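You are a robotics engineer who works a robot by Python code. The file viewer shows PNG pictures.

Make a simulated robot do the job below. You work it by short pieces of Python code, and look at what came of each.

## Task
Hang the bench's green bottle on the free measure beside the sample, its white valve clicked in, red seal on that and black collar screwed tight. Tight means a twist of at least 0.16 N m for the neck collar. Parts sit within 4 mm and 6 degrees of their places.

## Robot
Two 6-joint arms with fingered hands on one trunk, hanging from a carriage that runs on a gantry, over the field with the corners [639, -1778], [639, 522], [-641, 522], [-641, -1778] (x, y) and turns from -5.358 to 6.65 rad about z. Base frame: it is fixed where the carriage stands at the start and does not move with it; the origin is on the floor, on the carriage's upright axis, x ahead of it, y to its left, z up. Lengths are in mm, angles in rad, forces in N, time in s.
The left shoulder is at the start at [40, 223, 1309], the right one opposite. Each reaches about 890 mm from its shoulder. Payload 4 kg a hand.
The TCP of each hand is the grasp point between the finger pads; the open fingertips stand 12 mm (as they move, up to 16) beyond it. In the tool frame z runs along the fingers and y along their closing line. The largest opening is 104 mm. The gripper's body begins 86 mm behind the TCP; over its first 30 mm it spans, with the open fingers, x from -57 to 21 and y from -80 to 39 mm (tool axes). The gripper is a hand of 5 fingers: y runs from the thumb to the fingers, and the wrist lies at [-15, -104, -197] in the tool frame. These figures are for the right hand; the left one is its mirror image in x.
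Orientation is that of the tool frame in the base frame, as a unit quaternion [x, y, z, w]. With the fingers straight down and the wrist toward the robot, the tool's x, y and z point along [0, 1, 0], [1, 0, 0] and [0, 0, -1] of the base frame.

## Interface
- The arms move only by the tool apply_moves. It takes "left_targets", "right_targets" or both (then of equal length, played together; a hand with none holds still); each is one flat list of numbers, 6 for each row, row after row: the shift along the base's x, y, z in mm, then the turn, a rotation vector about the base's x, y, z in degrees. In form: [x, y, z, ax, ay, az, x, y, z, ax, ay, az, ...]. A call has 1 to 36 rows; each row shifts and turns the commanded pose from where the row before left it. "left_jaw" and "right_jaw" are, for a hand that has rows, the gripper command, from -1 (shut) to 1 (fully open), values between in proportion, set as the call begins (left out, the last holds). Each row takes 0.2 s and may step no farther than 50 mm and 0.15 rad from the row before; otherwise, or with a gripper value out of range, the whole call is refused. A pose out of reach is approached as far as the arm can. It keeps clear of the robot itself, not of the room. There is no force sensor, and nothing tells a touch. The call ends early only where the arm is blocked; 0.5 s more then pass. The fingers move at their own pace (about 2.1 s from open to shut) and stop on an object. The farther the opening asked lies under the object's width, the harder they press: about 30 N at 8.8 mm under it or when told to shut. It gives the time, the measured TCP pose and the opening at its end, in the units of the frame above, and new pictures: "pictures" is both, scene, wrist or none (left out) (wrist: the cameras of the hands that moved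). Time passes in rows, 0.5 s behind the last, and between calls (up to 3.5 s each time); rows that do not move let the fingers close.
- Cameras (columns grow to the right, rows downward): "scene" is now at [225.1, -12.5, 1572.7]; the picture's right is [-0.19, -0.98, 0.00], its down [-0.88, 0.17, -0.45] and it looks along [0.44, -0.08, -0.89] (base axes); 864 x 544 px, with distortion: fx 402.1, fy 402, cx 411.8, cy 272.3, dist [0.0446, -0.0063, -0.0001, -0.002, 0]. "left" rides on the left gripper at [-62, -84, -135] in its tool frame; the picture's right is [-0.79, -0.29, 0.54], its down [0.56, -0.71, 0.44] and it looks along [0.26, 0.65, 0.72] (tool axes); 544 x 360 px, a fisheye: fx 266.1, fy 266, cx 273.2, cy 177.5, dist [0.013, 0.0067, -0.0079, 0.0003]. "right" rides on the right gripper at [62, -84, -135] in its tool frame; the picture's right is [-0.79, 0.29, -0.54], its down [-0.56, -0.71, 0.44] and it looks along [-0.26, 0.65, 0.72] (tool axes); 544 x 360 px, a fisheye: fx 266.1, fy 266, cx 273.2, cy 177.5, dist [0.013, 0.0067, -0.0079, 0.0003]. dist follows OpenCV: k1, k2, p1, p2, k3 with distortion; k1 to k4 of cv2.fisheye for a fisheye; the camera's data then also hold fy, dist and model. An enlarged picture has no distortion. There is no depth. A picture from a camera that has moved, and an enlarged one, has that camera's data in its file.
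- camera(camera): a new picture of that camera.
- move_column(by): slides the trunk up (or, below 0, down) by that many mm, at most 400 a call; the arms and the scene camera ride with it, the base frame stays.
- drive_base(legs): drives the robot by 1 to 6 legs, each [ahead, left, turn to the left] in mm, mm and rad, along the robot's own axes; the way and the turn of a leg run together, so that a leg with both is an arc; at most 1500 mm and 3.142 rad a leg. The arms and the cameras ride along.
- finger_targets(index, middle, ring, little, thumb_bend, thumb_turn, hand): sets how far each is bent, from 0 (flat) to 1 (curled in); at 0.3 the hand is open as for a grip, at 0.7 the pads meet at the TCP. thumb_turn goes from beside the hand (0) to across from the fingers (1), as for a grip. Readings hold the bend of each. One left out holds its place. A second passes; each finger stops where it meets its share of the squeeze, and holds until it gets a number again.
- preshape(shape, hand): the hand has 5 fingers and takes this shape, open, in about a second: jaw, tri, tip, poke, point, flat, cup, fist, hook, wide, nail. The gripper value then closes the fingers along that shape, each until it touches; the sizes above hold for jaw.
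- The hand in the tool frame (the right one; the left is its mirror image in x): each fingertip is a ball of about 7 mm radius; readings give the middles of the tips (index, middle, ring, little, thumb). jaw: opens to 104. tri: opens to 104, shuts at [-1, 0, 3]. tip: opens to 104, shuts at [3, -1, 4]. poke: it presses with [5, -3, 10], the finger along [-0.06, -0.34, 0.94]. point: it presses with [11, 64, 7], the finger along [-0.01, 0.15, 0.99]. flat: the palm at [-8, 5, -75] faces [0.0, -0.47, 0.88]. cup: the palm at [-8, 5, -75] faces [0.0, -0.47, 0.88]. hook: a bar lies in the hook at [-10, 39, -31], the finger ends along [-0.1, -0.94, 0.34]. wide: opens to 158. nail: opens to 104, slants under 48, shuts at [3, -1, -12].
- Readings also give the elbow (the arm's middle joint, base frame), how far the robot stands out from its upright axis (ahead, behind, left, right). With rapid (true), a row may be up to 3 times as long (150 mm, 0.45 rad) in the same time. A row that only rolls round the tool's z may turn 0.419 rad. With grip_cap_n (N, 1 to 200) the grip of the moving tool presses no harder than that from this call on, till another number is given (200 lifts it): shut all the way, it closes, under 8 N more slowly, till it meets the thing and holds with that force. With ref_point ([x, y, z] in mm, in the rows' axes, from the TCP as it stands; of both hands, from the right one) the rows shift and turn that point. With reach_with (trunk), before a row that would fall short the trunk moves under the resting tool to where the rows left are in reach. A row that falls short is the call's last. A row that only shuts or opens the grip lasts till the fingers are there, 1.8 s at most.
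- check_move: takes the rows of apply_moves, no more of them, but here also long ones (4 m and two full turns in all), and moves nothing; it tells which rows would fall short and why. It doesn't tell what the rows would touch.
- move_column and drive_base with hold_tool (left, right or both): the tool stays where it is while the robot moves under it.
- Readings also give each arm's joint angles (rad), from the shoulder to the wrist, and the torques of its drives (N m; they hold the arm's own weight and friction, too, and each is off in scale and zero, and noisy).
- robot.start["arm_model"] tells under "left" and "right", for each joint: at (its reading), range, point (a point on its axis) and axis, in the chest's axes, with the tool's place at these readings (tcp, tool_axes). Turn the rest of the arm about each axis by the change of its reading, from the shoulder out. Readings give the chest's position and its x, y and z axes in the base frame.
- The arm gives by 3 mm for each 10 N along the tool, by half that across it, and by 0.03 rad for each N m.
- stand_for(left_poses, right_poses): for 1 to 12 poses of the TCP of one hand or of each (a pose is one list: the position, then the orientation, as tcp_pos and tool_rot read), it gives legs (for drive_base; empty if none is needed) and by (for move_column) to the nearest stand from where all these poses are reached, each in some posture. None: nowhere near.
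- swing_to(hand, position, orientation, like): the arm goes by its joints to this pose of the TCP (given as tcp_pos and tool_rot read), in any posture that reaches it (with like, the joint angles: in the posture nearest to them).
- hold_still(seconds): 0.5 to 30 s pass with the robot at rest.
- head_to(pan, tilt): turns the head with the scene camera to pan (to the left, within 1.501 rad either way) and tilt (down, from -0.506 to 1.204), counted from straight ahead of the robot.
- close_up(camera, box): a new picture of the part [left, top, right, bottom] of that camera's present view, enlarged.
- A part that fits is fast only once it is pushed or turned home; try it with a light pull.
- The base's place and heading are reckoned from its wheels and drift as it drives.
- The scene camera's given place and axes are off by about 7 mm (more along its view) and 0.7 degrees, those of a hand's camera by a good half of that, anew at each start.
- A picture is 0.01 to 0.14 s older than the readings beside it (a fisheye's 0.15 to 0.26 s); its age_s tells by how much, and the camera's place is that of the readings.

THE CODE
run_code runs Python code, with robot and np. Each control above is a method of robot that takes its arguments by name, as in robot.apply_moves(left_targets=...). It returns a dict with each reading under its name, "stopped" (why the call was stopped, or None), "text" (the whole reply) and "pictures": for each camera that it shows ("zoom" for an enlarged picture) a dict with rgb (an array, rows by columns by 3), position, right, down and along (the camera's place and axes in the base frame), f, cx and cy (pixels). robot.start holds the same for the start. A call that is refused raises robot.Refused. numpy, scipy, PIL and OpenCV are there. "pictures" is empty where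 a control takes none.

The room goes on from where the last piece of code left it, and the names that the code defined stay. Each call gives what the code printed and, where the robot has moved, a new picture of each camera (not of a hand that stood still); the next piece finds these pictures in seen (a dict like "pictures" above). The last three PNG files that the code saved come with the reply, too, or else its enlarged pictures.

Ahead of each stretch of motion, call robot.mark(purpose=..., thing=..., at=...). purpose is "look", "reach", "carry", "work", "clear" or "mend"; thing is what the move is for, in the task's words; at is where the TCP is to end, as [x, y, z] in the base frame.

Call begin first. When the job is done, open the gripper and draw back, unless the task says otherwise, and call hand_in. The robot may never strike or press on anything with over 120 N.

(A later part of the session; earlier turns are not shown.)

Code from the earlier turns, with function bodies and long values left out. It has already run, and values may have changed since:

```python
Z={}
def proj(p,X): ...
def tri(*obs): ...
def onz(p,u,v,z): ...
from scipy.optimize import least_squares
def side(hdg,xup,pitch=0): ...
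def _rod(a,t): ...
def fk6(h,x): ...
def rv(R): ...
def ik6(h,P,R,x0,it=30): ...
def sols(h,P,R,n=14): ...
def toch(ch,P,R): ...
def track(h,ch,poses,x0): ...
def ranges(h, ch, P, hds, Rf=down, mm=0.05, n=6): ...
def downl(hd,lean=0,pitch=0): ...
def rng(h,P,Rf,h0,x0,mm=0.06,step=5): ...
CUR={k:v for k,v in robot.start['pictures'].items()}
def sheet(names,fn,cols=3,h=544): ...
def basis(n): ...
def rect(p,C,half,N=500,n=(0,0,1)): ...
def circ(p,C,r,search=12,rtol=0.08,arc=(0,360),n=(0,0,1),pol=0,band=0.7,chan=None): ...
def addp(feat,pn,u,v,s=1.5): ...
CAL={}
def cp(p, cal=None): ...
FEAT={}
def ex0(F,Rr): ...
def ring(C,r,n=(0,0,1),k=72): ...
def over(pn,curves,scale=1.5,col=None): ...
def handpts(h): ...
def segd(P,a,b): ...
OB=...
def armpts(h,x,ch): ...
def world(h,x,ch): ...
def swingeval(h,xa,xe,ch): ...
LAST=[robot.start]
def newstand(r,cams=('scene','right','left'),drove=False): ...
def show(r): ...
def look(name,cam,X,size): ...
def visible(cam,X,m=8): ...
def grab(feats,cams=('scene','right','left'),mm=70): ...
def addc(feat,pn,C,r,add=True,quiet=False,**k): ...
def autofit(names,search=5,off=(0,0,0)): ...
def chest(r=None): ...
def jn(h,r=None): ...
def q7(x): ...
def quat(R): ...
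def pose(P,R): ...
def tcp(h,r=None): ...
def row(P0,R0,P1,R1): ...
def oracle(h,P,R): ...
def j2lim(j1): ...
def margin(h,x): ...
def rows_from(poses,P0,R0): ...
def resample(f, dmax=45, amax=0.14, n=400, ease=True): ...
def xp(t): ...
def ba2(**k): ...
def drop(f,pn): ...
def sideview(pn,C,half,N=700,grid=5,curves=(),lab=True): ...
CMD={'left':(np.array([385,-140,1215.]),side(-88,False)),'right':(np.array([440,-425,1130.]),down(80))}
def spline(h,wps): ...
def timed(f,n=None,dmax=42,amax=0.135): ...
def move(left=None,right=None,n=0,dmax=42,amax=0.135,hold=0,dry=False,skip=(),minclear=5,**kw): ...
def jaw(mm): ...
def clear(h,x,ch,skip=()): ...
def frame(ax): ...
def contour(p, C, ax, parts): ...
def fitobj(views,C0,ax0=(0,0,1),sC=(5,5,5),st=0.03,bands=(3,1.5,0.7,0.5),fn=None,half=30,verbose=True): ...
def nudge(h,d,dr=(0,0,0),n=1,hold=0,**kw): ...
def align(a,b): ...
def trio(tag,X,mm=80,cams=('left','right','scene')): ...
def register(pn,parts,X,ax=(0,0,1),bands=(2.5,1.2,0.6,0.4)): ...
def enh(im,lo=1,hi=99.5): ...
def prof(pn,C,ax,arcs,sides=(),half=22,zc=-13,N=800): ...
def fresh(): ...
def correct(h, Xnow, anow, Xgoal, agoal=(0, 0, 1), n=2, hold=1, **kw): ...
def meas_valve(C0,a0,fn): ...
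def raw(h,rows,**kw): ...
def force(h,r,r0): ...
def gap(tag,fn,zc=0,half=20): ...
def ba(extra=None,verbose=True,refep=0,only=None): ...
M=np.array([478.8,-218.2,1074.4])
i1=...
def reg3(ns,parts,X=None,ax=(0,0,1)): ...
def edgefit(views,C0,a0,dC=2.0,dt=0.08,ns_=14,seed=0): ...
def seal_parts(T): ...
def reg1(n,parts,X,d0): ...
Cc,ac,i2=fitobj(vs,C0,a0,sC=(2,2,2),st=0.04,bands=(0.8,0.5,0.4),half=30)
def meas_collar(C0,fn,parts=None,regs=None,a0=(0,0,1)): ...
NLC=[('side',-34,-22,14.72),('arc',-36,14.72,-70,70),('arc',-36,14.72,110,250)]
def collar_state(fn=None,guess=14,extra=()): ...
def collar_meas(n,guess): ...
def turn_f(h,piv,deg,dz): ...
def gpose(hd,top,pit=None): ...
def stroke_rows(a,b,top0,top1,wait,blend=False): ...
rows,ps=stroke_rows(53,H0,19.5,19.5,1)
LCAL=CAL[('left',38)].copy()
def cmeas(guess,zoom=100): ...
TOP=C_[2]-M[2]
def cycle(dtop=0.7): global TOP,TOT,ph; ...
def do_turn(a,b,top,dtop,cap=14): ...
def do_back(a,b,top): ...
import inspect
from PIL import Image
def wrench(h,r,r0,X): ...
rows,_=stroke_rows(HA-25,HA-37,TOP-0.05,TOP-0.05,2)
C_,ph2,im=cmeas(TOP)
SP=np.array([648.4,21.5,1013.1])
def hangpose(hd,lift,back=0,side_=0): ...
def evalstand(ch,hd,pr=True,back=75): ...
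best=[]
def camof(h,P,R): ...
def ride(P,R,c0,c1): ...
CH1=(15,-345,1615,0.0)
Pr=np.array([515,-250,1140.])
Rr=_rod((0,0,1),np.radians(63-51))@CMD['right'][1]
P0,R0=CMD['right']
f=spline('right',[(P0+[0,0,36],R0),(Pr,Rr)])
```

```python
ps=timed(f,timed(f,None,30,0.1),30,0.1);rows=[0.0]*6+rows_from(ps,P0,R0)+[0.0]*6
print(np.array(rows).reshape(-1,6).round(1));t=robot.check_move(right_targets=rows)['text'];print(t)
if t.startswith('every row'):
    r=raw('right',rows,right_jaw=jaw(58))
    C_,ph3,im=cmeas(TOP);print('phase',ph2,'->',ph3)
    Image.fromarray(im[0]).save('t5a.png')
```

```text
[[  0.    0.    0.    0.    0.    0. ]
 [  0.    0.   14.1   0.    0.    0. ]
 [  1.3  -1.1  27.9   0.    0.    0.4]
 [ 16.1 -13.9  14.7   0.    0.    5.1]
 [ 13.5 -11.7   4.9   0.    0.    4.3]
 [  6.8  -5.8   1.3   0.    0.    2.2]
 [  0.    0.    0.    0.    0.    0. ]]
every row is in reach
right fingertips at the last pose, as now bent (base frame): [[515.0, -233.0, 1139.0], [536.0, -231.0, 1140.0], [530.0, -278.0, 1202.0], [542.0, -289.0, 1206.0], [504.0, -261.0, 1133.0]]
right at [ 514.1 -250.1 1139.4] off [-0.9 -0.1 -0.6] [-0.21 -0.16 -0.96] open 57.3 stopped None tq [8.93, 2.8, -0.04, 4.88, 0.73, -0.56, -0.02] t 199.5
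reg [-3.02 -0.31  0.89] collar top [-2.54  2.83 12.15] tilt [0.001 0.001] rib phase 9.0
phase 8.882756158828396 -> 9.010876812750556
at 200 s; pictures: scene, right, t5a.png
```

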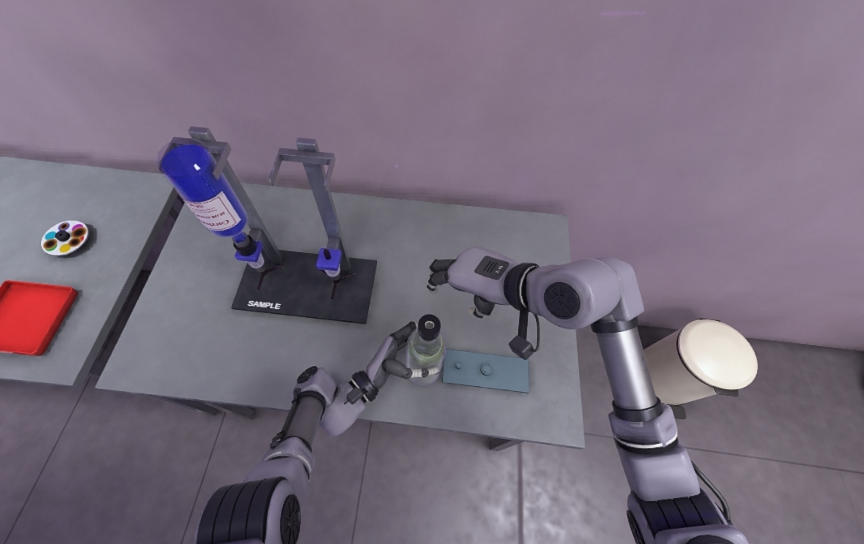

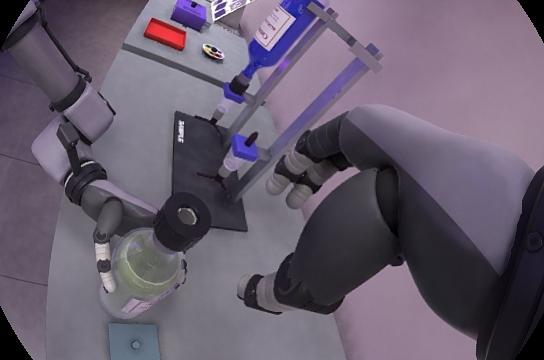

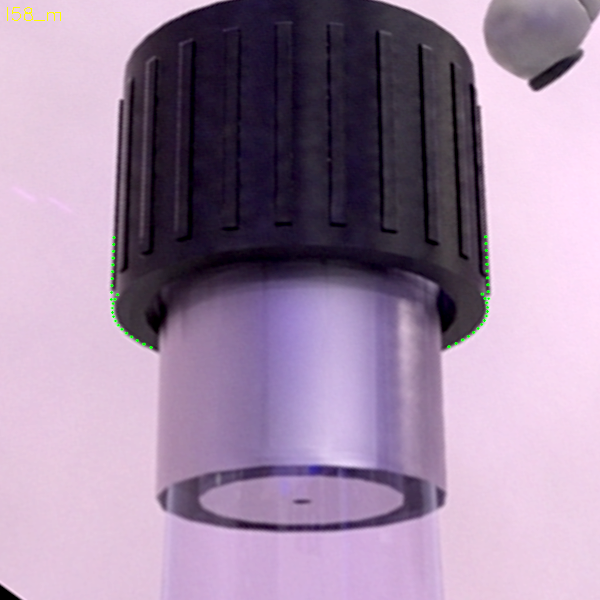

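```python
s=newstand(LAST[0]);ns=trio('c',M+[0,0,0],90)
print(ns);sheet([enh(Z[n]['rgb']) for n in ns],'t6a.png',3,544)
print(LAST[0]['left_tcp_pos'],LAST[0]['left_tool_rot'],LAST[0]['left_fingertips'],LAST[0]['left_opening'])
print(CAL.keys().__len__(),{k:v.round(4) for k,v in CAL.items() if isinstance(k,str)},LCAL,NLC)
```

```text
['l59_c', 'r59_c', 's59_c']
[479.1, -224.4, 942.7] [0.456, 0.54, -0.454, 0.543] [[-8.7, 42.4, 3.6], [10.3, 40.7, 3.8], [29.4, 41.8, -0.5], [52.0, 43.2, -14.4], [-1.3, -41.0, 2.3]] 61.1
77 {'scene': array([-1.766, -0.676,  0.879,  0.016,  0.006,  0.002]), 'right': array([-2.694,  1.042,  4.506,  0.004,  0.002, -0.004]), 'left': array([ 2.318, -0.74 , -2.996,  0.   ,  0.001,  0.001])} [-0.138  0.679  1.098  0.     0.     0.   ] [('side', -34, -22, 14.72), ('arc', -36, 14.72, -70, 70), ('arc', -36, 14.72, 110, 250)]
at 200 s; pictures: t6a.png
```

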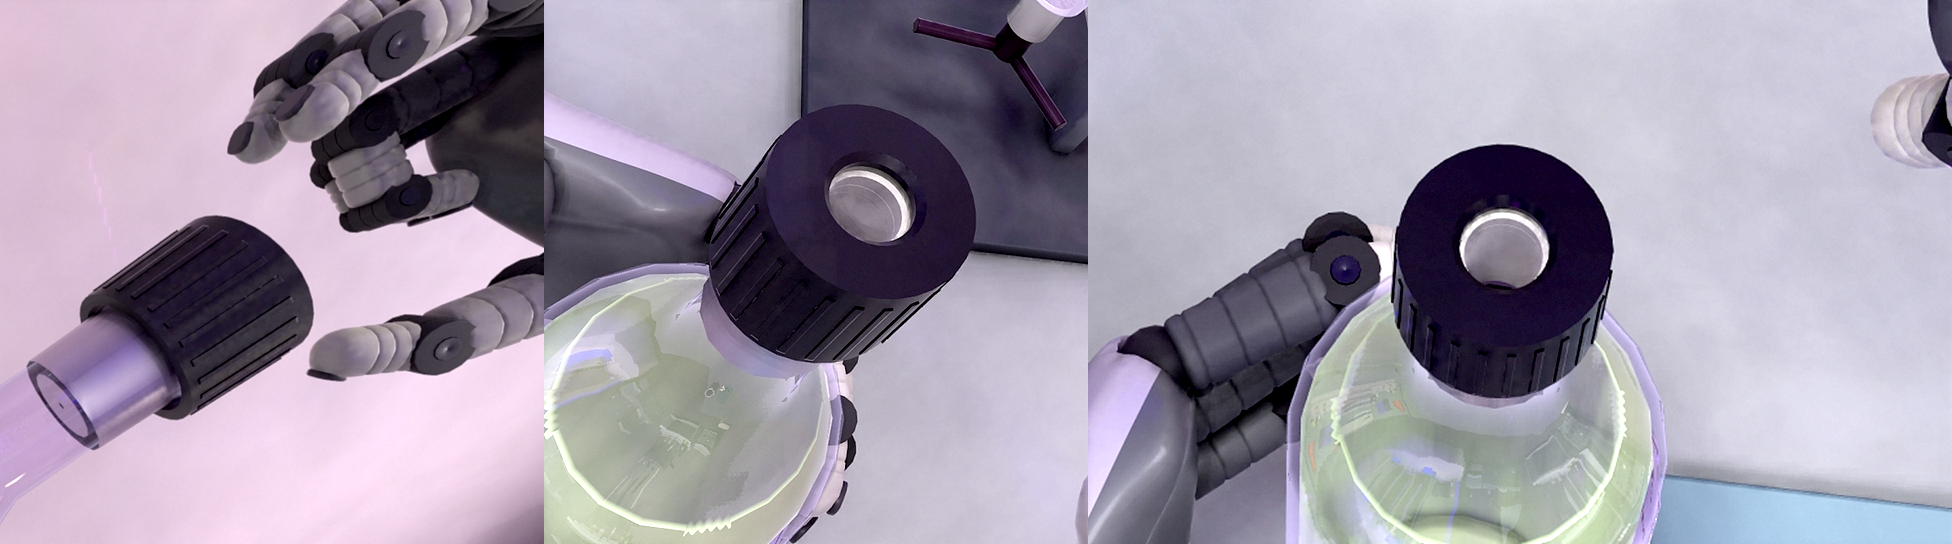

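```python
CT=M+[0,0,11.0]
pl=[('side',-25,-2,19.95),('arc',0,19.8,-85,85),('arc',-27,19.8,96,124),('arc',-27,19.8,-124,-96),('side',-45,-33,14.72),('arc',-47,14.72,-70,70),('arc',-47,14.72,110,250)]
pt=[('arc',0,19.8,100,260),('arc',-27,19.8,-70,70),('arc',-3,8,120,240)]
for v in ([(ns[0],pl)],[(ns[1],pt)],[(ns[2],pt)]):
    fitobj(v,CT,sC=(3,3,3),st=0.01,bands=(5,3,1.5,0.7))
C,a,ims=fitobj([(ns[0],pl),(ns[1],pt),(ns[2],pt)],CT,sC=(3,3,3),st=0.02,bands=(5,3,1.5,0.7),fn='t7a.png',half=36)
Pl,Rl=tcp('left');print('in tool',(Rl.T@(C-Pl)).round(1),(Rl.T@a).round(3))
```

```text
C [ 477.85 -213.21 1085.85] axis [ 0.016 -0.003  1.   ] tilt 0.95 med res 0.05 n 229
C [ 477.13 -216.52 1087.57] axis [-0.043 -0.1    0.994] tilt 6.27 med res 0.08 n 106
C [ 482.22 -214.19 1082.03] axis [ 0.062 -0.009  0.998] tilt 3.59 med res 0.04 n 107
C [ 479.34 -214.54 1086.25] axis [ 0.021 -0.004  1.   ] tilt 1.24 med res 0.19 n 382
in tool [-143.6    2.6   -9.5] [-1.     0.025  0.009]
at 200 s; pictures: t7a.png
```

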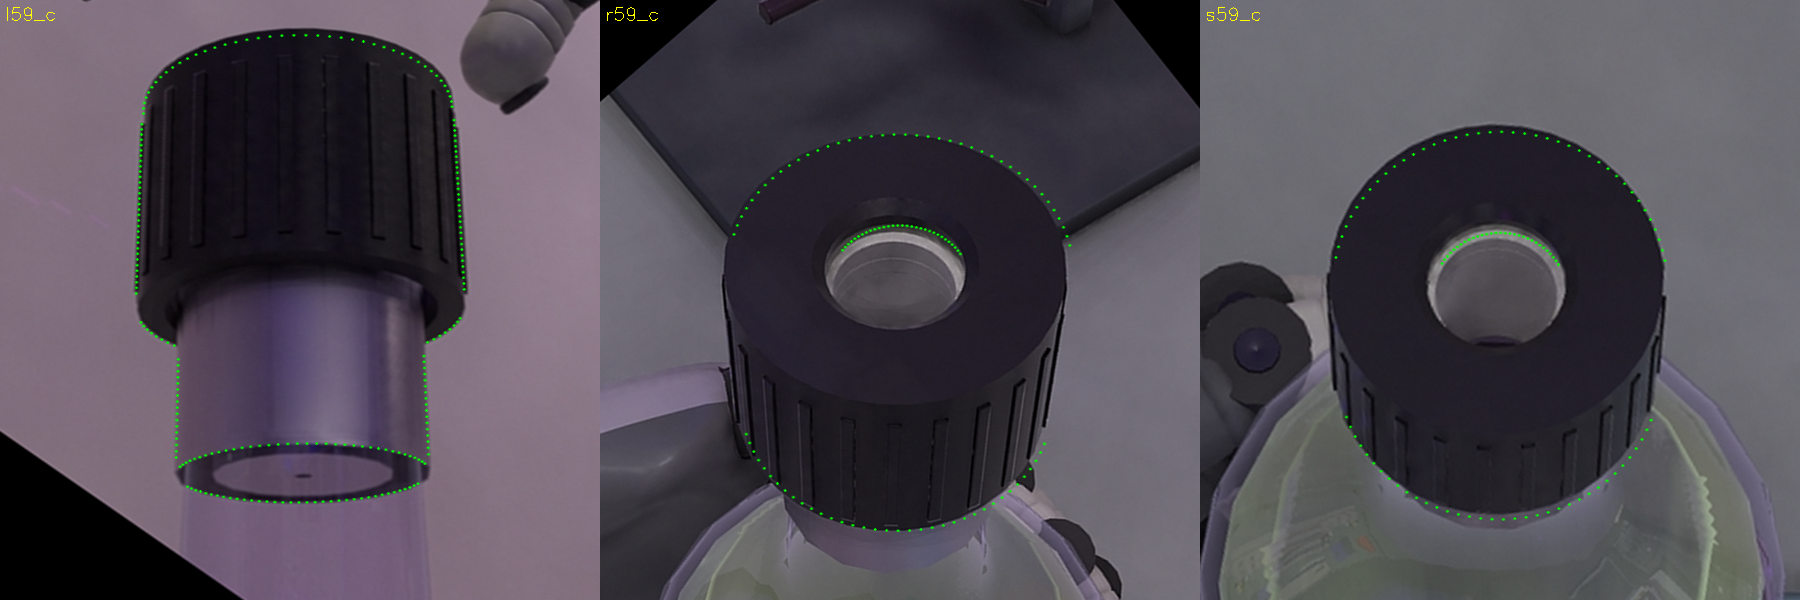

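```python
BT=(Rl.T@(C-Pl),Rl.T@a)
def inhand(tag,fn=None):
    s=newstand(LAST[0],cams=('left',));Pl,Rl=tcp('left');X=Pl+Rl@BT[0];ax=Rl@BT[1];n='l%d_%s'%(s,tag);look(n,'left',X-20*ax,135)
    pl=[('side',-25,-2,19.95),('arc',0.7,19.8,-85,85),('arc',-27,19.8,96,124),('arc',-27,19.8,-124,-96),('side',-45,-33,14.72),('arc',-47,14.72,-70,70),('arc',-47,14.72,110,250)]
    C,a,ims=fitobj([(n,pl)],X,ax,sC=(3,3,3),st=0.02,bands=(5,3,1.5,0.7),fn=fn,half=40)
    print('in tool',(Rl.T@(C-Pl)).round(1),(Rl.T@a).round(3));return C,a,n
C,a,n=inhand('h');BT=(Rl.T@(C-Pl),Rl.T@a)
P0,R0=CMD['left']
robot.mark(purpose="carry",thing="green bottle",at=(P0+[0,0,155]).tolist())
r=move(left=[(P0+[0,0,30],R0)],dmax=14,hold=1,skip=('body','neck'))
C,a,n=inhand('h','t8a.png');print(r['left_fingertips'],r['left_joint torques'])
```

```text
C [ 477.54 -213.   1085.62] axis [-0.009  0.021  1.   ] tilt 2.24 med res 0.07 n 224
in tool [-142.9    1.1  -11.3] [-1.    -0.    -0.021]
left rows 4 margin -0.22 err 0.0 ('bench', 80) end [ 0.74 -0.14 -0.18  2.06 -1.19 -1.13]
left at [ 481.9 -224.   972.6] off [ 1.7 -0.3  1.1] [-0.02  0.23  0.1 ] open 61.0 q [ 0.211 -0.183  0.927  1.662 -1.005 -0.503]
stopped None chest [14.6, -268.3, 1489.6] t 201.8
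C [ 479.92 -209.98 1114.79] axis [0.011 0.018 1.   ] tilt 0.65 med res 0.07 n 227
in tool [-142.2   -0.1  -14.2] [-1.     0.01  -0.016]
[[-9.2, 41.3, 4.0], [10.3, 40.7, 3.8], [29.4, 41.8, -0.5], [52.0, 43.2, -14.4], [-0.8, -40.7, 2.8]] [15.77, -9.8, -0.96, 9.64, 3.04, -1.69, 0.48]
at 202 s; pictures: scene, left, t8a.png
```

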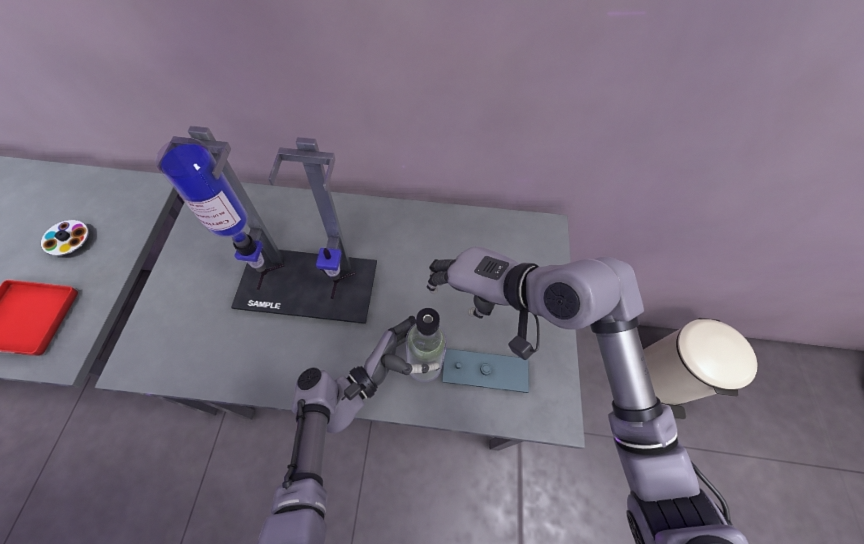

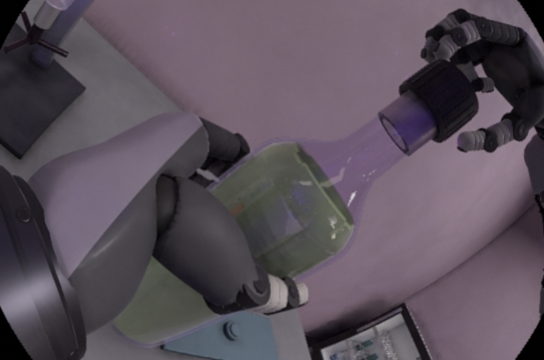

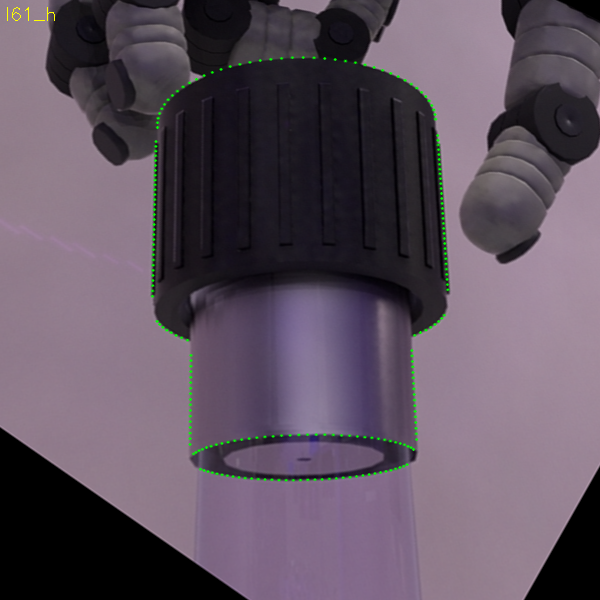

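```python
CH1=(5,-345,1615,-0.03);HD=17
P0,R0=CMD['left'];P1=P0+[0,0,1615-chest()[2]];c0=np.array(chest());c0[2]=1615
x=jn('left')
for t in np.linspace(0,1,6):
    ch=c0+(np.array(CH1)-c0)*t;x,e=ik6('left',*toch(ch,P1,R0),x);print(t,x.round(2),round(margin('left',x),2),round(e,1))
XD=x.copy()
def bottle_pts(P,R):
    C=P+R@BT[0];a=R@BT[1];hs=np.array([10,40,70,110,150,190,220,255.]);rs=np.array([22,17,22,40,41,41,41,52.]);return C-hs[:,None]*a,rs
def bclear(P,R,skip=()):
    W,r=bottle_pts(P,R);d={k:(segd(W,a,b)-r-rr).min() for k,(a,b,rr) in OB.items() if k not in skip};d['bench']=(W[:,2]-r-800).min();k=min(d,key=d.get);return k,round(float(d[k]))
OB.pop('body');OB.pop('neck')
sm=lambda t:t*t*(3-2*t)
def invpath(Pa,hda,Pb,hdb,bow=(0,0,0),kh=1.0,kp=1.0):
    def f(t):
        hd=hda+(hdb-hda)*(1-(1-t)**kh);R=side(hd,False)@_rod((0,0,1),-np.pi*t);u=1-(1-t)**kp
        return Pa+(Pb-Pa)*u+4*u*(1-u)*np.array(bow),R
    return f
Pb,Rb=hangpose(HD,34,85);print(Pb)
def test(f,ch,x,pr=True):
    mm=9
    for t in np.linspace(0,1,41):
        P,R=f(t);xo=x;x,e=ik6('left',*toch(ch,P,R),x);mm=min(mm,margin('left',x) if e<0.5 else -9)
        if pr and round(t*40)%3==1: print(round(t,2),P.round(),x.round(2),round(margin('left',x),2),round(e,1),round(np.abs(x-xo).max(),2),clear('left',x,ch),bclear(P,R))
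    return mm,x
f=invpath(P1,-80,Pb,HD);print(np.degrees(rv(f(0)[1]@R0.T)),np.degrees(rv(f(1)[1]@Rb.T)));test(f,CH1,XD)
```

```text
0.0 [ 0.21 -0.18  0.93  1.66 -1.01 -0.5 ] 0.04 0.0
0.2 [ 0.17 -0.11  1.01  1.73 -0.99 -0.47] 0.11 0.0
0.4 [ 0.14 -0.03  1.06  1.81 -0.96 -0.46] 0.19 0.0
0.6000000000000001 [ 0.1   0.05  1.11  1.91 -0.93 -0.46] 0.27 0.0
0.8 [ 0.06  0.13  1.14  2.02 -0.9  -0.47] 0.35 0.0
1.0 [ 0.02  0.22  1.16  2.15 -0.88 -0.51] 0.44 0.0
[ 570.572   23.693 1161.   ]
[ 0.  0. -0.] [0. 0. 0.]
0.02 [ 482. -218. 1099.] [-0.03  0.22  1.25  2.09 -0.79 -0.37] 0.44 0.0 0.14 ('meas', 170) ('bench', 135)
0.1 [ 489. -199. 1103.] [-0.12  0.21  1.48  1.76 -0.58  0.15] 0.43 0.0 0.19 ('meas', 169) ('bench', 144)
0.18 [ 496. -180. 1108.] [-0.18  0.16  1.62  1.3  -0.52  0.78] 0.38 0.0 0.21 ('meas', 155) ('forkR', 110)
0.25 [ 503. -162. 1113.] [-0.19  0.12  1.69  0.93 -0.56  1.32] 0.34 0.0 0.17 ('meas', 142) ('forkR', 69)
0.32 [ 510. -143. 1118.] [-0.19  0.12  1.73  0.74 -0.65  1.74] 0.34 0.0 0.13 ('meas', 136) ('forkR', 46)
0.4 [ 516. -125. 1123.] [-0.17  0.15  1.76  0.68 -0.74  2.09] 0.37 0.0 0.11 ('meas', 135) ('forkR', 54)
0.48 [ 523. -106. 1127.] [-0.15  0.2   1.77  0.71 -0.81  2.38] 0.42 0.0 0.09 ('meas', 131) ('post', 82)
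0.55 [ 530.  -88. 1132.] [-0.14  0.26  1.77  0.81 -0.84  2.64] 0.37 0.0 0.08 ('forkR', 104) ('meas', 69)
0.62 [ 537.  -69. 1137.] [-0.13  0.33  1.76  0.94 -0.81  2.85] 0.15 0.0 0.07 ('forkR', 84) ('meas', 59)
0.7 [ 543.  -51. 1142.] [-0.12  0.4   1.74  1.11 -0.74  3.02] -0.02 0.0 0.06 ('forkR', 76) ('meas', 55)
0.78 [ 550.  -32. 1147.] [-0.12  0.45  1.7   1.32 -0.64  3.13] -0.13 0.0 0.07 ('forkR', 82) ('meas', 54)
0.85 [ 557.  -13. 1151.] [-0.12  0.5   1.65  1.6  -0.52  3.14] -0.14 0.0 0.1 ('forkL', 82) ('forkR', 31)
0.92 [ 564.    5. 1156.] [-0.11  0.54  1.56  2.03 -0.44  2.98] 0.02 0.0 0.17 ('forkR', 76) ('forkR', 15)
1.0 [ 571.   24. 1161.] [-0.07  0.56  1.4   2.6  -0.46  2.64] 0.26 0.0 0.18 ('forkR', 47) ('forkR', 27)
at 202 s; pictures: none, as the robot has not moved
```

```python
def invpath2(Pa,hda,Pb,hdb,v):
    def f(t):
        b=4*t*(1-t);c=b*(2*t-1)
        hd=hda+(hdb-hda)*t+v[0]*b+v[1]*c;pit=v[2]*b+v[3]*c
        R=side(hd,False);R=_rod(np.cross(R[:,2],[0,0,1.]),np.radians(pit))@R@_rod((0,0,1),-np.pi*t)
        return Pa+(Pb-Pa)*t+b*np.array(v[4:7])+c*np.array(v[7:10]),R
    return f
def cost(v,pr=False):
    f=invpath2(P1,-80,Pb,HD,v);x=XD.copy();res=[]
    for t in np.linspace(0,1,25)[1:-1]:
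        P,R=f(t);xo=x;x,e=ik6('left',*toch(CH1,P,R),x)
        W,r=bottle_pts(P,R);d=min((segd(W,a,b)-r-rr).min() for k,(a,b,rr) in OB.items());need=55-28*max(0,(t-0.8)/0.2)
        res+=[max(0,0.24-margin('left',x))*30,max(0,need-d)/8,e/3,max(0,np.abs(x-xo).max()-0.24)*10]
    return np.r_[res,np.array(v[:2])/40,np.array(v[2:4])/10,np.array(v[4:])/60]
s_=least_squares(cost,np.zeros(10)+1,x_scale=[10,10,5,5,20,20,20,20,20,20],diff_step=0.02,max_nfev=30)
V=s_.x;print(V.round(1),s_.cost);f=invpath2(P1,-80,Pb,HD,V);test(f,CH1,XD)
```

```text
[-18.6   2.1   5.1   2.5 -31.9  14.8  -4.5 -28.9   8.9   8.5] 0.6948775028993642
0.02 [ 482. -217. 1097.] [-0.    0.23  1.22  2.08 -0.84 -0.37] 0.45 0.0 0.14 ('meas', 168) ('bench', 133)
0.1 [ 486. -196. 1099.] [-0.05  0.25  1.36  1.85 -0.74  0.07] 0.47 0.0 0.15 ('meas', 161) ('bench', 140)
0.18 [ 488. -175. 1102.] [-0.09  0.27  1.47  1.61 -0.72  0.53] 0.49 0.0 0.15 ('meas', 150) ('forkR', 114)
0.25 [ 490. -154. 1106.] [-0.11  0.3   1.55  1.43 -0.75  0.94] 0.52 0.0 0.13 ('meas', 139) ('forkR', 79)
0.32 [ 490. -133. 1111.] [-0.13  0.34  1.61  1.32 -0.8   1.31] 0.56 0.0 0.12 ('meas', 133) ('forkR', 57)
0.4 [ 491. -112. 1117.] [-0.14  0.39  1.64  1.29 -0.85  1.62] 0.61 0.0 0.1 ('meas', 134) ('forkR', 60)
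0.48 [ 493.  -92. 1122.] [-0.14  0.44  1.66  1.33 -0.89  1.9 ] 0.66 0.0 0.09 ('meas', 139) ('post', 80)
0.55 [ 495.  -72. 1129.] [-0.14  0.5   1.65  1.42 -0.91  2.14] 0.72 0.0 0.08 ('forkR', 131) ('meas', 63)
0.62 [ 500.  -53. 1135.] [-0.14  0.56  1.64  1.54 -0.89  2.34] 0.66 0.0 0.07 ('forkR', 114) ('meas', 56)
0.7 [ 507.  -35. 1141.] [-0.15  0.6   1.61  1.69 -0.84  2.51] 0.49 0.0 0.05 ('forkR', 107) ('meas', 59)
0.78 [ 517.  -18. 1147.] [-0.15  0.63  1.58  1.86 -0.77  2.65] 0.35 0.0 0.06 ('forkL', 106) ('meas', 63)
0.85 [ 530.   -3. 1152.] [-0.14  0.63  1.54  2.05 -0.67  2.74] 0.26 0.0 0.06 ('forkL', 96) ('meas', 62)
0.92 [ 548.   11. 1157.] [-0.12  0.61  1.49  2.27 -0.56  2.76] 0.24 0.0 0.08 ('forkR', 89) ('forkR', 36)
1.0 [ 571.   24. 1161.] [-0.07  0.56  1.4   2.6  -0.46  2.64] 0.26 0.0 0.12 ('forkR', 47) ('forkR', 27)
at 202 s; pictures: none, as the robot has not moved
```

```python
robot.mark(purpose="carry",thing="green bottle",at=P1.tolist())
cA=chest();r=robot.move_column(by=125);LAST[0]=r;cB=chest();print(r['stopped'],cB,r['left_tcp_pos'],r['right_tcp_pos'],r['left_opening'])
for h in CMD: CMD[h]=(CMD[h][0]+[0,0,cB[2]-cA[2]],CMD[h][1])
d=np.array(CH1[:2])-np.array(cB[:2]);dy=CH1[3]-cB[3]
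# an arc: the chord lies along the mean heading
q=_rod((0,0,1),cB[3]+dy/2).T@np.r_[d,0];print(q,dy)
if r['stopped'] is None and r['left_opening']>55:
    r=robot.drive_base(legs=[[float(q[0]),float(q[1]),float(dy)]],hold_tool='left');LAST[0]=r;print(r['text'])
    CMD['right']=ride(*CMD['right'],cB,chest())
```

```text
None (14.4, -268.1, 1614.9, np.float64(0.3134021303024282)) [479.8, -224.6, 1096.4] [513.4, -252.2, 1263.4] 60.9
[-20.166 -74.802   0.   ] -0.34340213030242817
clock: 207.9
left_tcp_pos: [483.3, -228.7, 1096.8]
left_tool_rot: [0.455, 0.54, -0.456, 0.541]
left_opening: 60.9
left_shape: jaw
left_bend: [0.44, 0.44, 0.44, 0.44, 0.51, 0.99]
left_fingertips: [[-9.2, 41.3, 4.0], [10.3, 40.7, 3.8], [29.4, 41.8, -0.5], [51.7, 42.2, -15.2], [-1.2, -41.1, 3.0]]
left_joint angles: [0.017, 0.218, 0.0, 1.162, 2.147, -0.878, -0.506]
left_joint torques: [13.38, 0.88, -0.9, 10.37, 2.97, -1.75, 0.43]
left_elbow: [94.7, -50.8, 1277.6]
right_tcp_pos: [479.5, -498.1, 1264.1]
right_tool_rot: [0.404, 0.909, 0.094, 0.042]
right_opening: 57.3
right_shape: tri
right_bend: [0.48, 0.48, 0.95, 0.96, 0.49, 1.0]
right_fingertips: [[9.6, 36.2, 4.0], [-10.5, 36.1, 3.9], [-26.0, -7.0, -54.4], [-42.6, -10.1, -61.7], [-0.3, -37.4, 3.0]]
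right_joint angles: [0.152, 0.288, 0.0, 1.913, -2.323, 1.342, 2.546]
right_joint torques: [9.41, 3.12, 0.01, 4.72, 0.79, -0.54, -0.06]
right_elbow: [112.9, -671.8, 1292.7]
trunk travel left (down, up): [-787.0, 13.0]
robot x, y, heading: [3.0, -347.6, -0.031]
stands out: [535.0, 94.0, 379.0, 382.0]
chest position: [6.3, -346.0, 1613.5]
chest axes: [[0.9994, -0.0358, -0.0006], [0.0358, 0.9994, -0.0002], [0.0006, 0.0002, 1.0]]
head pan, tilt: [-0.19, 1.107]
at 208 s; pictures: scene, right, left
```

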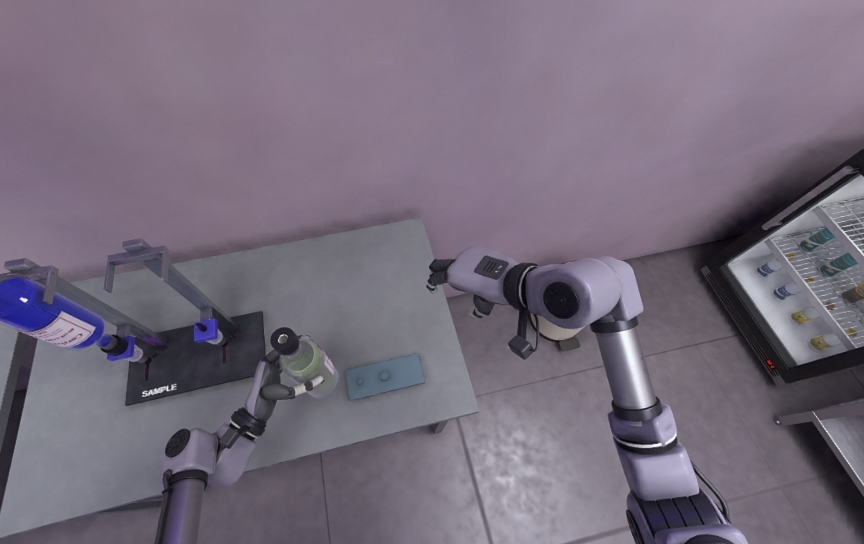

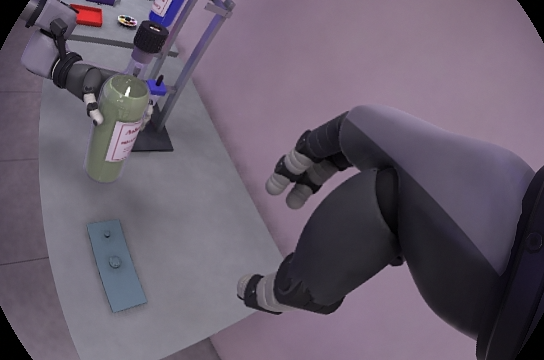

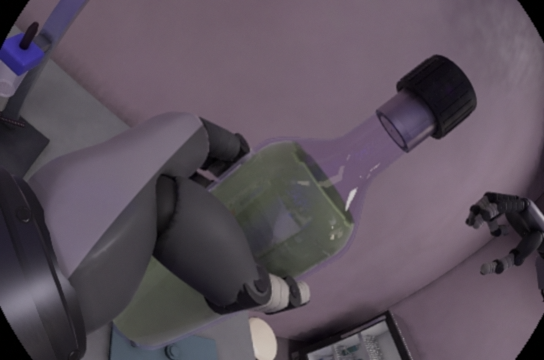

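```python
s=newstand(LAST[0],drove=True)
CMD['left']=(np.array([482.8,-228.2,1096.8]),CMD['left'][1])
look('s%d_sp'%s,'scene',SP+[0,0,-15],100);look('s%d_fk'%s,'scene',np.array([670,22,1240]),130);look('r%d_sp'%s,'right',SP+[0,0,-15],50);look('l%d_sp'%s,'left',SP+[0,0,-15],70)
ims=[sideview(n,SP+[0,0,-15],45,600,curves=[SP[None]])[0] for n in ('s%d_sp'%s,'r%d_sp'%s,'l%d_sp'%s)]
sheet(ims,'t9a.png',3,600)
Image.fromarray(enh(Z['s%d_fk'%s]['rgb'])).save('t9b.png')
print(FEAT)
P1=CMD['left'][0];f=invpath2(P1,-80,Pb,HD,V);CH1=chest();test(f,CH1,jn('left'),False)
x=jn('left');dm=[]
for t in np.linspace(0,1,41):
    P,R=f(t);x,e=ik6('left',*toch(CH1,P,R),x);W,rr=bottle_pts(P,R);A,ra=armpts('left',x,CH1);B,rb_=armpts('right',jn('right'),CH1)
    dm.append(((np.linalg.norm(W[:,None]-A[None,-12:],axis=2)-rr[:,None]-ra[None,-12:]).min(),(np.linalg.norm(W[:,None]-B[None],axis=2)-rr[:,None]-rb_[None]).min()))
print(np.min(dm,0));move(left=f,dry=True,amax=0.125,hold=2)
```

```text
{'collar': array([ 621.447, -329.825,  826.91 ]), 'flange': array([ 461.797, -338.367,  836.121]), 'forkback': array([ 690.262,  -24.441, 1245.053]), 'forktip': array([ 636.396,  -23.295, 1244.585]), 'matFL': array([ 448.575, -258.96 ,  806.058]), 'matFR': array([ 448.509, -456.744,  806.205]), 'mouth_o': array([ 479.029, -218.318, 1074.481]), 'plateBR': array([747.502, -58.106, 808.242]), 'plateFL': array([570.383, 280.863, 808.267]), 'plateFR': array([567.875, -58.513, 808.007]), 'seal_o': array([ 408.747, -359.259,  804.17 ]), 'spike': array([ 648.426,   21.512, 1013.123]), 'stub': array([ 461.835, -338.339,  840.161])}
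[123.753 210.462]
left rows 30 margin 0.23 err 0.0 ('forkR', 47) end [-0.08  0.57  1.4   2.63 -0.46  2.62]
NOT RUN
at 208 s; pictures: scene, t9a.png, t9b.png
```

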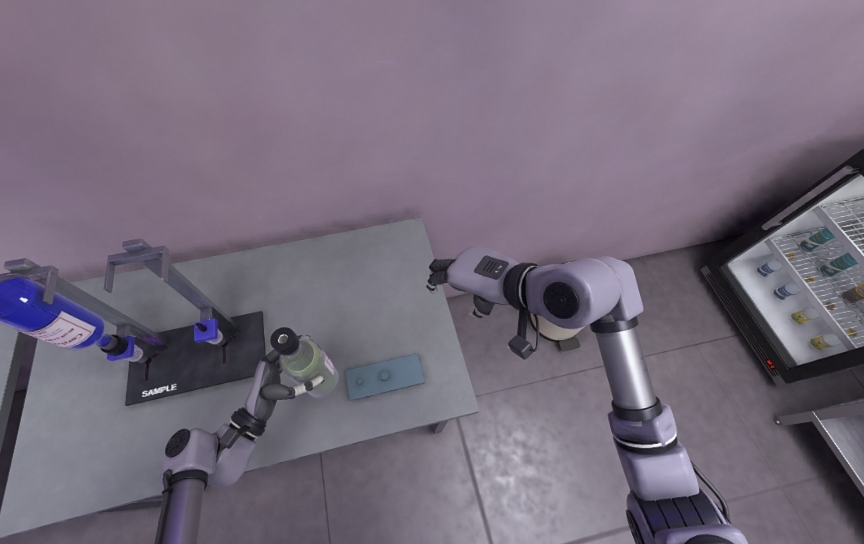

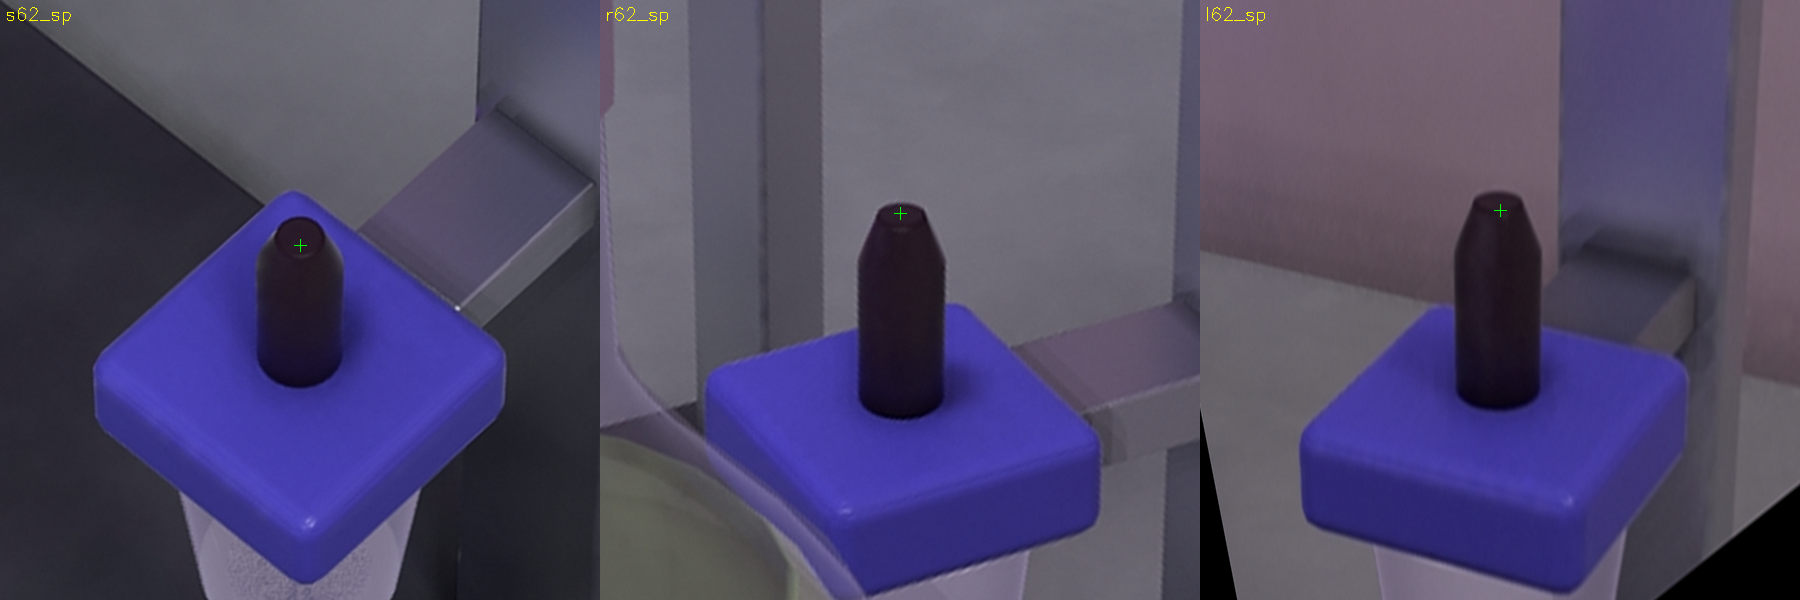

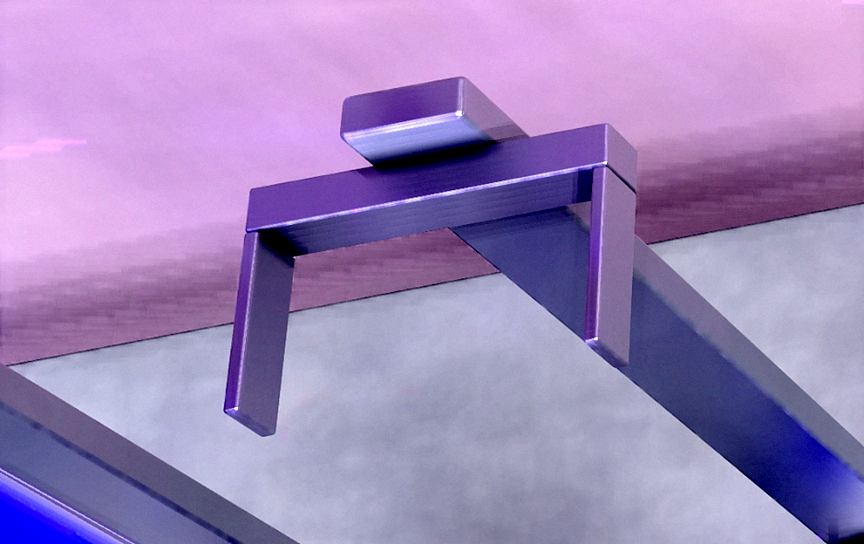

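```python
robot.mark(purpose="carry",thing="green bottle",at=Pb.tolist())
r=move(left=f,amax=0.125,hold=2)
print(r['left_fingertips'],r['left_joint torques'])
C,a,n=inhand('h','t10a.png')
```

```text
left rows 30 margin 0.23 err 0.0 ('forkR', 47) end [-0.08  0.57  1.4   2.63 -0.46  2.62]
left at [ 569.1   23.7 1161. ] off [-1.5  0.   0. ] [-0.2   0.22  0.07] open 60.1 q [-0.086  0.574  1.408  2.628 -0.454  2.63 ]
stopped None chest [6.2, -346.2, 1613.5] t 215.5
[[-10.0, 41.7, 3.7], [10.2, 42.5, 4.7], [29.4, 41.8, -0.5], [52.3, 43.5, -15.0], [-1.2, -41.1, 3.0]] [13.22, 9.95, -0.78, 10.35, 1.7, -1.82, -0.1]
C [ 560.34   14.5  1016.58] axis [ 0.001 -0.04  -0.999] tilt 2.27 med res 0.09 n 225
in tool [-144.5    5.9  -10.4] [-0.999  0.036 -0.006]
at 216 s; pictures: scene, left, t10a.png
```

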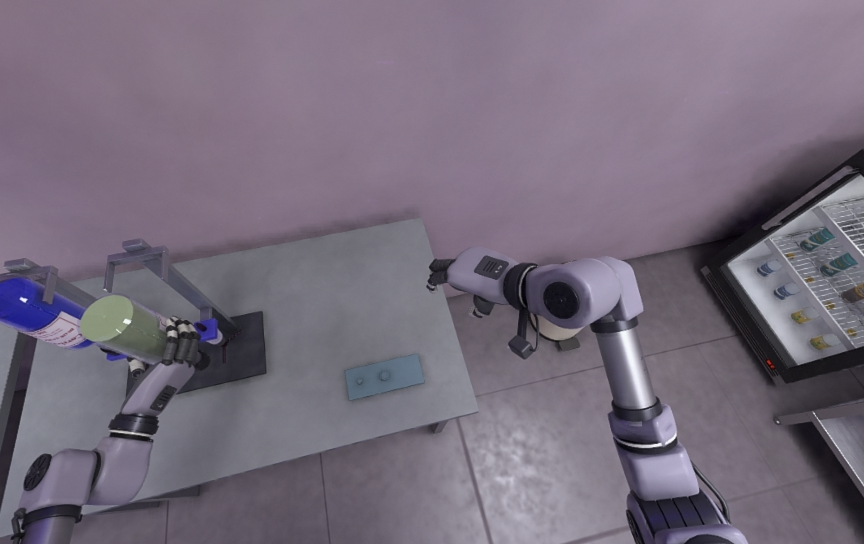

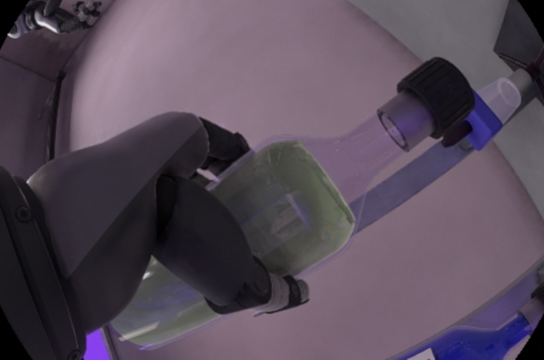

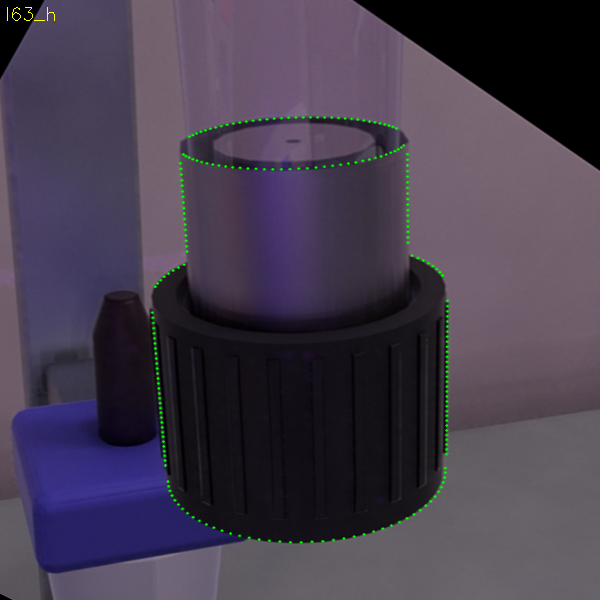

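```python
s=newstand(LAST[0]);print(s)
Bm=C-a*286
look('s%d_b'%s,'scene',np.array([610,22,1262]),175);look('s%d_c'%s,'scene',np.array([605,22,1010]),100)
look('r%d_c'%s,'right',np.array([605,22,1020]),62);look('r%d_b'%s,'right',np.array([610,22,1240]),90);look('l%d_c'%s,'left',np.array([575,18,1028]),140)
print(proj(cp(CUR['right']),Bm),proj(cp(CUR['right']),np.array([636,-23,1245.])))
sheet([enh(Z['s%d_b'%s]['rgb']),enh(Z['s%d_c'%s]['rgb'])],'t11a.png',2,544)
sheet([enh(Z['r%d_c'%s]['rgb']),enh(Z['r%d_b'%s]['rgb']),CUR['right']['rgb']],'t11b.png',3,544)
```

```text
64
[[184.755 -41.979]] [[207.909   1.677]]
at 216 s; pictures: t11a.png, t11b.png
```

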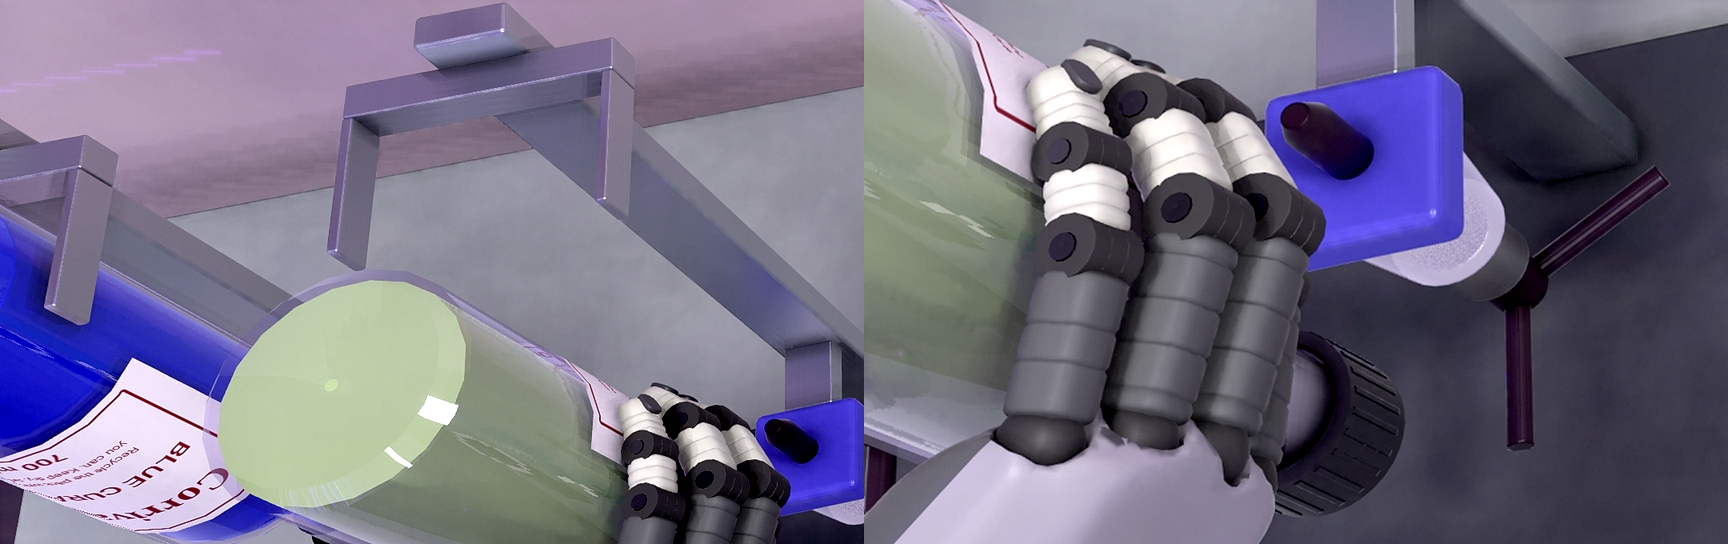

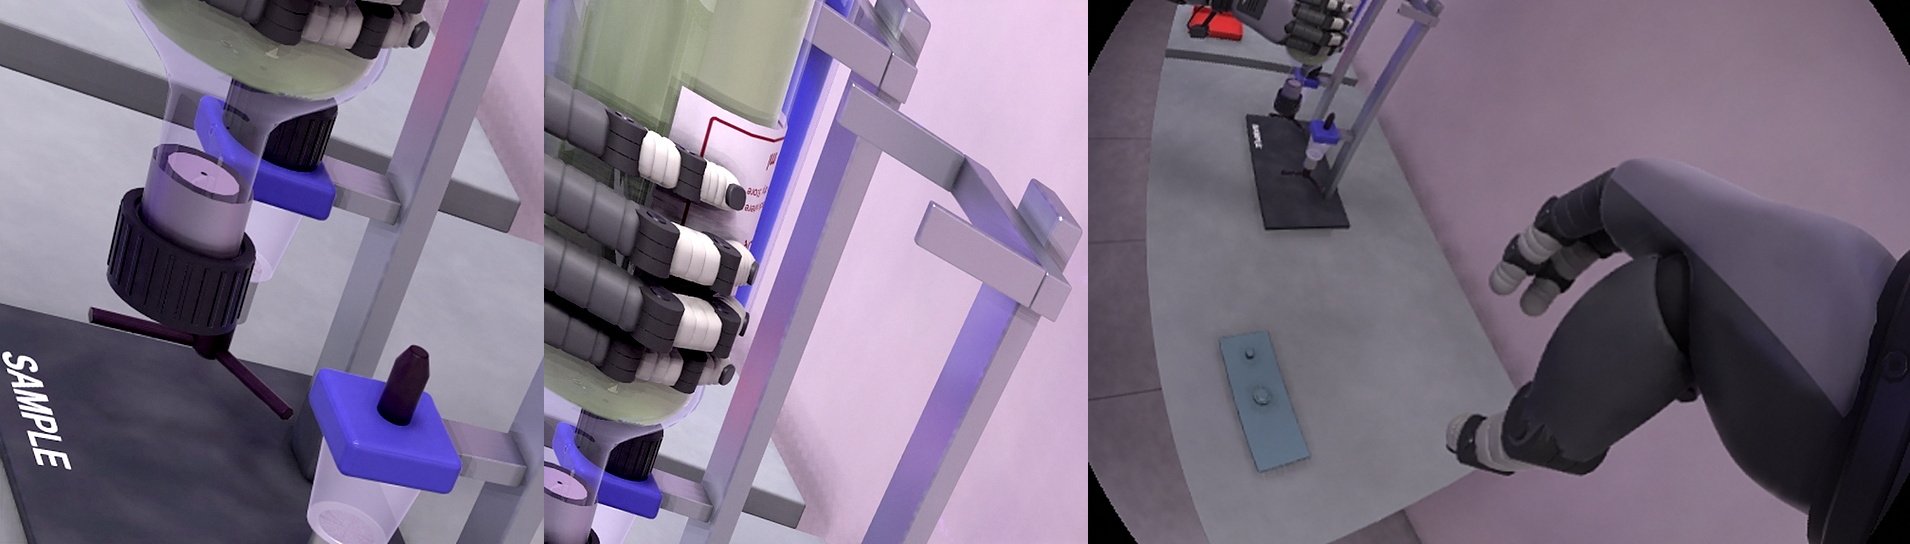

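```python
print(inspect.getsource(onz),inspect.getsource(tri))
p=cp(Z['s62_fk'])
for nm,uv in dict(Lto=(224,411),Lti=(238,408),Lro=(245,232),Lri=(259,230),Rti=(585,341),Rto=(597,339),Rri=(593,168),Rro=(606,166)).items(): print(nm,np.round(onz(p,uv,1245),1))
ps_=[('side',-26,-12,6.4),('arc',0,3.7,100,260)]
for n in ('s%d_c'%s,'r%d_c'%s,'l%d_c'%s): fitobj([(n,ps_)],SP,sC=(1.5,1.5,1.5),st=0.002,bands=(2,1,0.5))
Cs,as_,i1=fitobj([(n,ps_) for n in ('s%d_c'%s,'r%d_c'%s,'l%d_c'%s)],SP,sC=(2,2,2),st=0.002,bands=(2,1,0.5),half=25)
pl=[('side',-25,-2,19.95),('arc',0.7,19.8,-85,85),('arc',-27,19.8,96,124),('arc',-27,19.8,-124,-96),('side',-45,-33,14.72),('arc',-47,14.72,-70,70),('arc',-47,14.72,110,250)]
C2,a2,i2=fitobj([('l%d_c'%s,pl),('r%d_c'%s,pl)],C,a,sC=(3,3,3),st=0.02,bands=(3,1.5,0.7),half=40)
sheet(i1+i2,'t12a.png',3,600)
```

```text
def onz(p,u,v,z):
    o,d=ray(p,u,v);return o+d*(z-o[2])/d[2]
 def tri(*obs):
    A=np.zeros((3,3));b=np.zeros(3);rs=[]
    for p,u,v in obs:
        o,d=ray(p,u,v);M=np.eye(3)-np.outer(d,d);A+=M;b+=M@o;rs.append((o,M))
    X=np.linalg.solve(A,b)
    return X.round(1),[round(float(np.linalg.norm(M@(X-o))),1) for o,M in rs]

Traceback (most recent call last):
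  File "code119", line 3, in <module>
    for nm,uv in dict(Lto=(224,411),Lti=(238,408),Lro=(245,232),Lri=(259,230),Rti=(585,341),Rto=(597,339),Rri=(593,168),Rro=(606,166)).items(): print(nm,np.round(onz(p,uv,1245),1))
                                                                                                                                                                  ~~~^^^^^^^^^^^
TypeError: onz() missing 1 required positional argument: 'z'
at 216 s; pictures: none, as the robot has not moved
```

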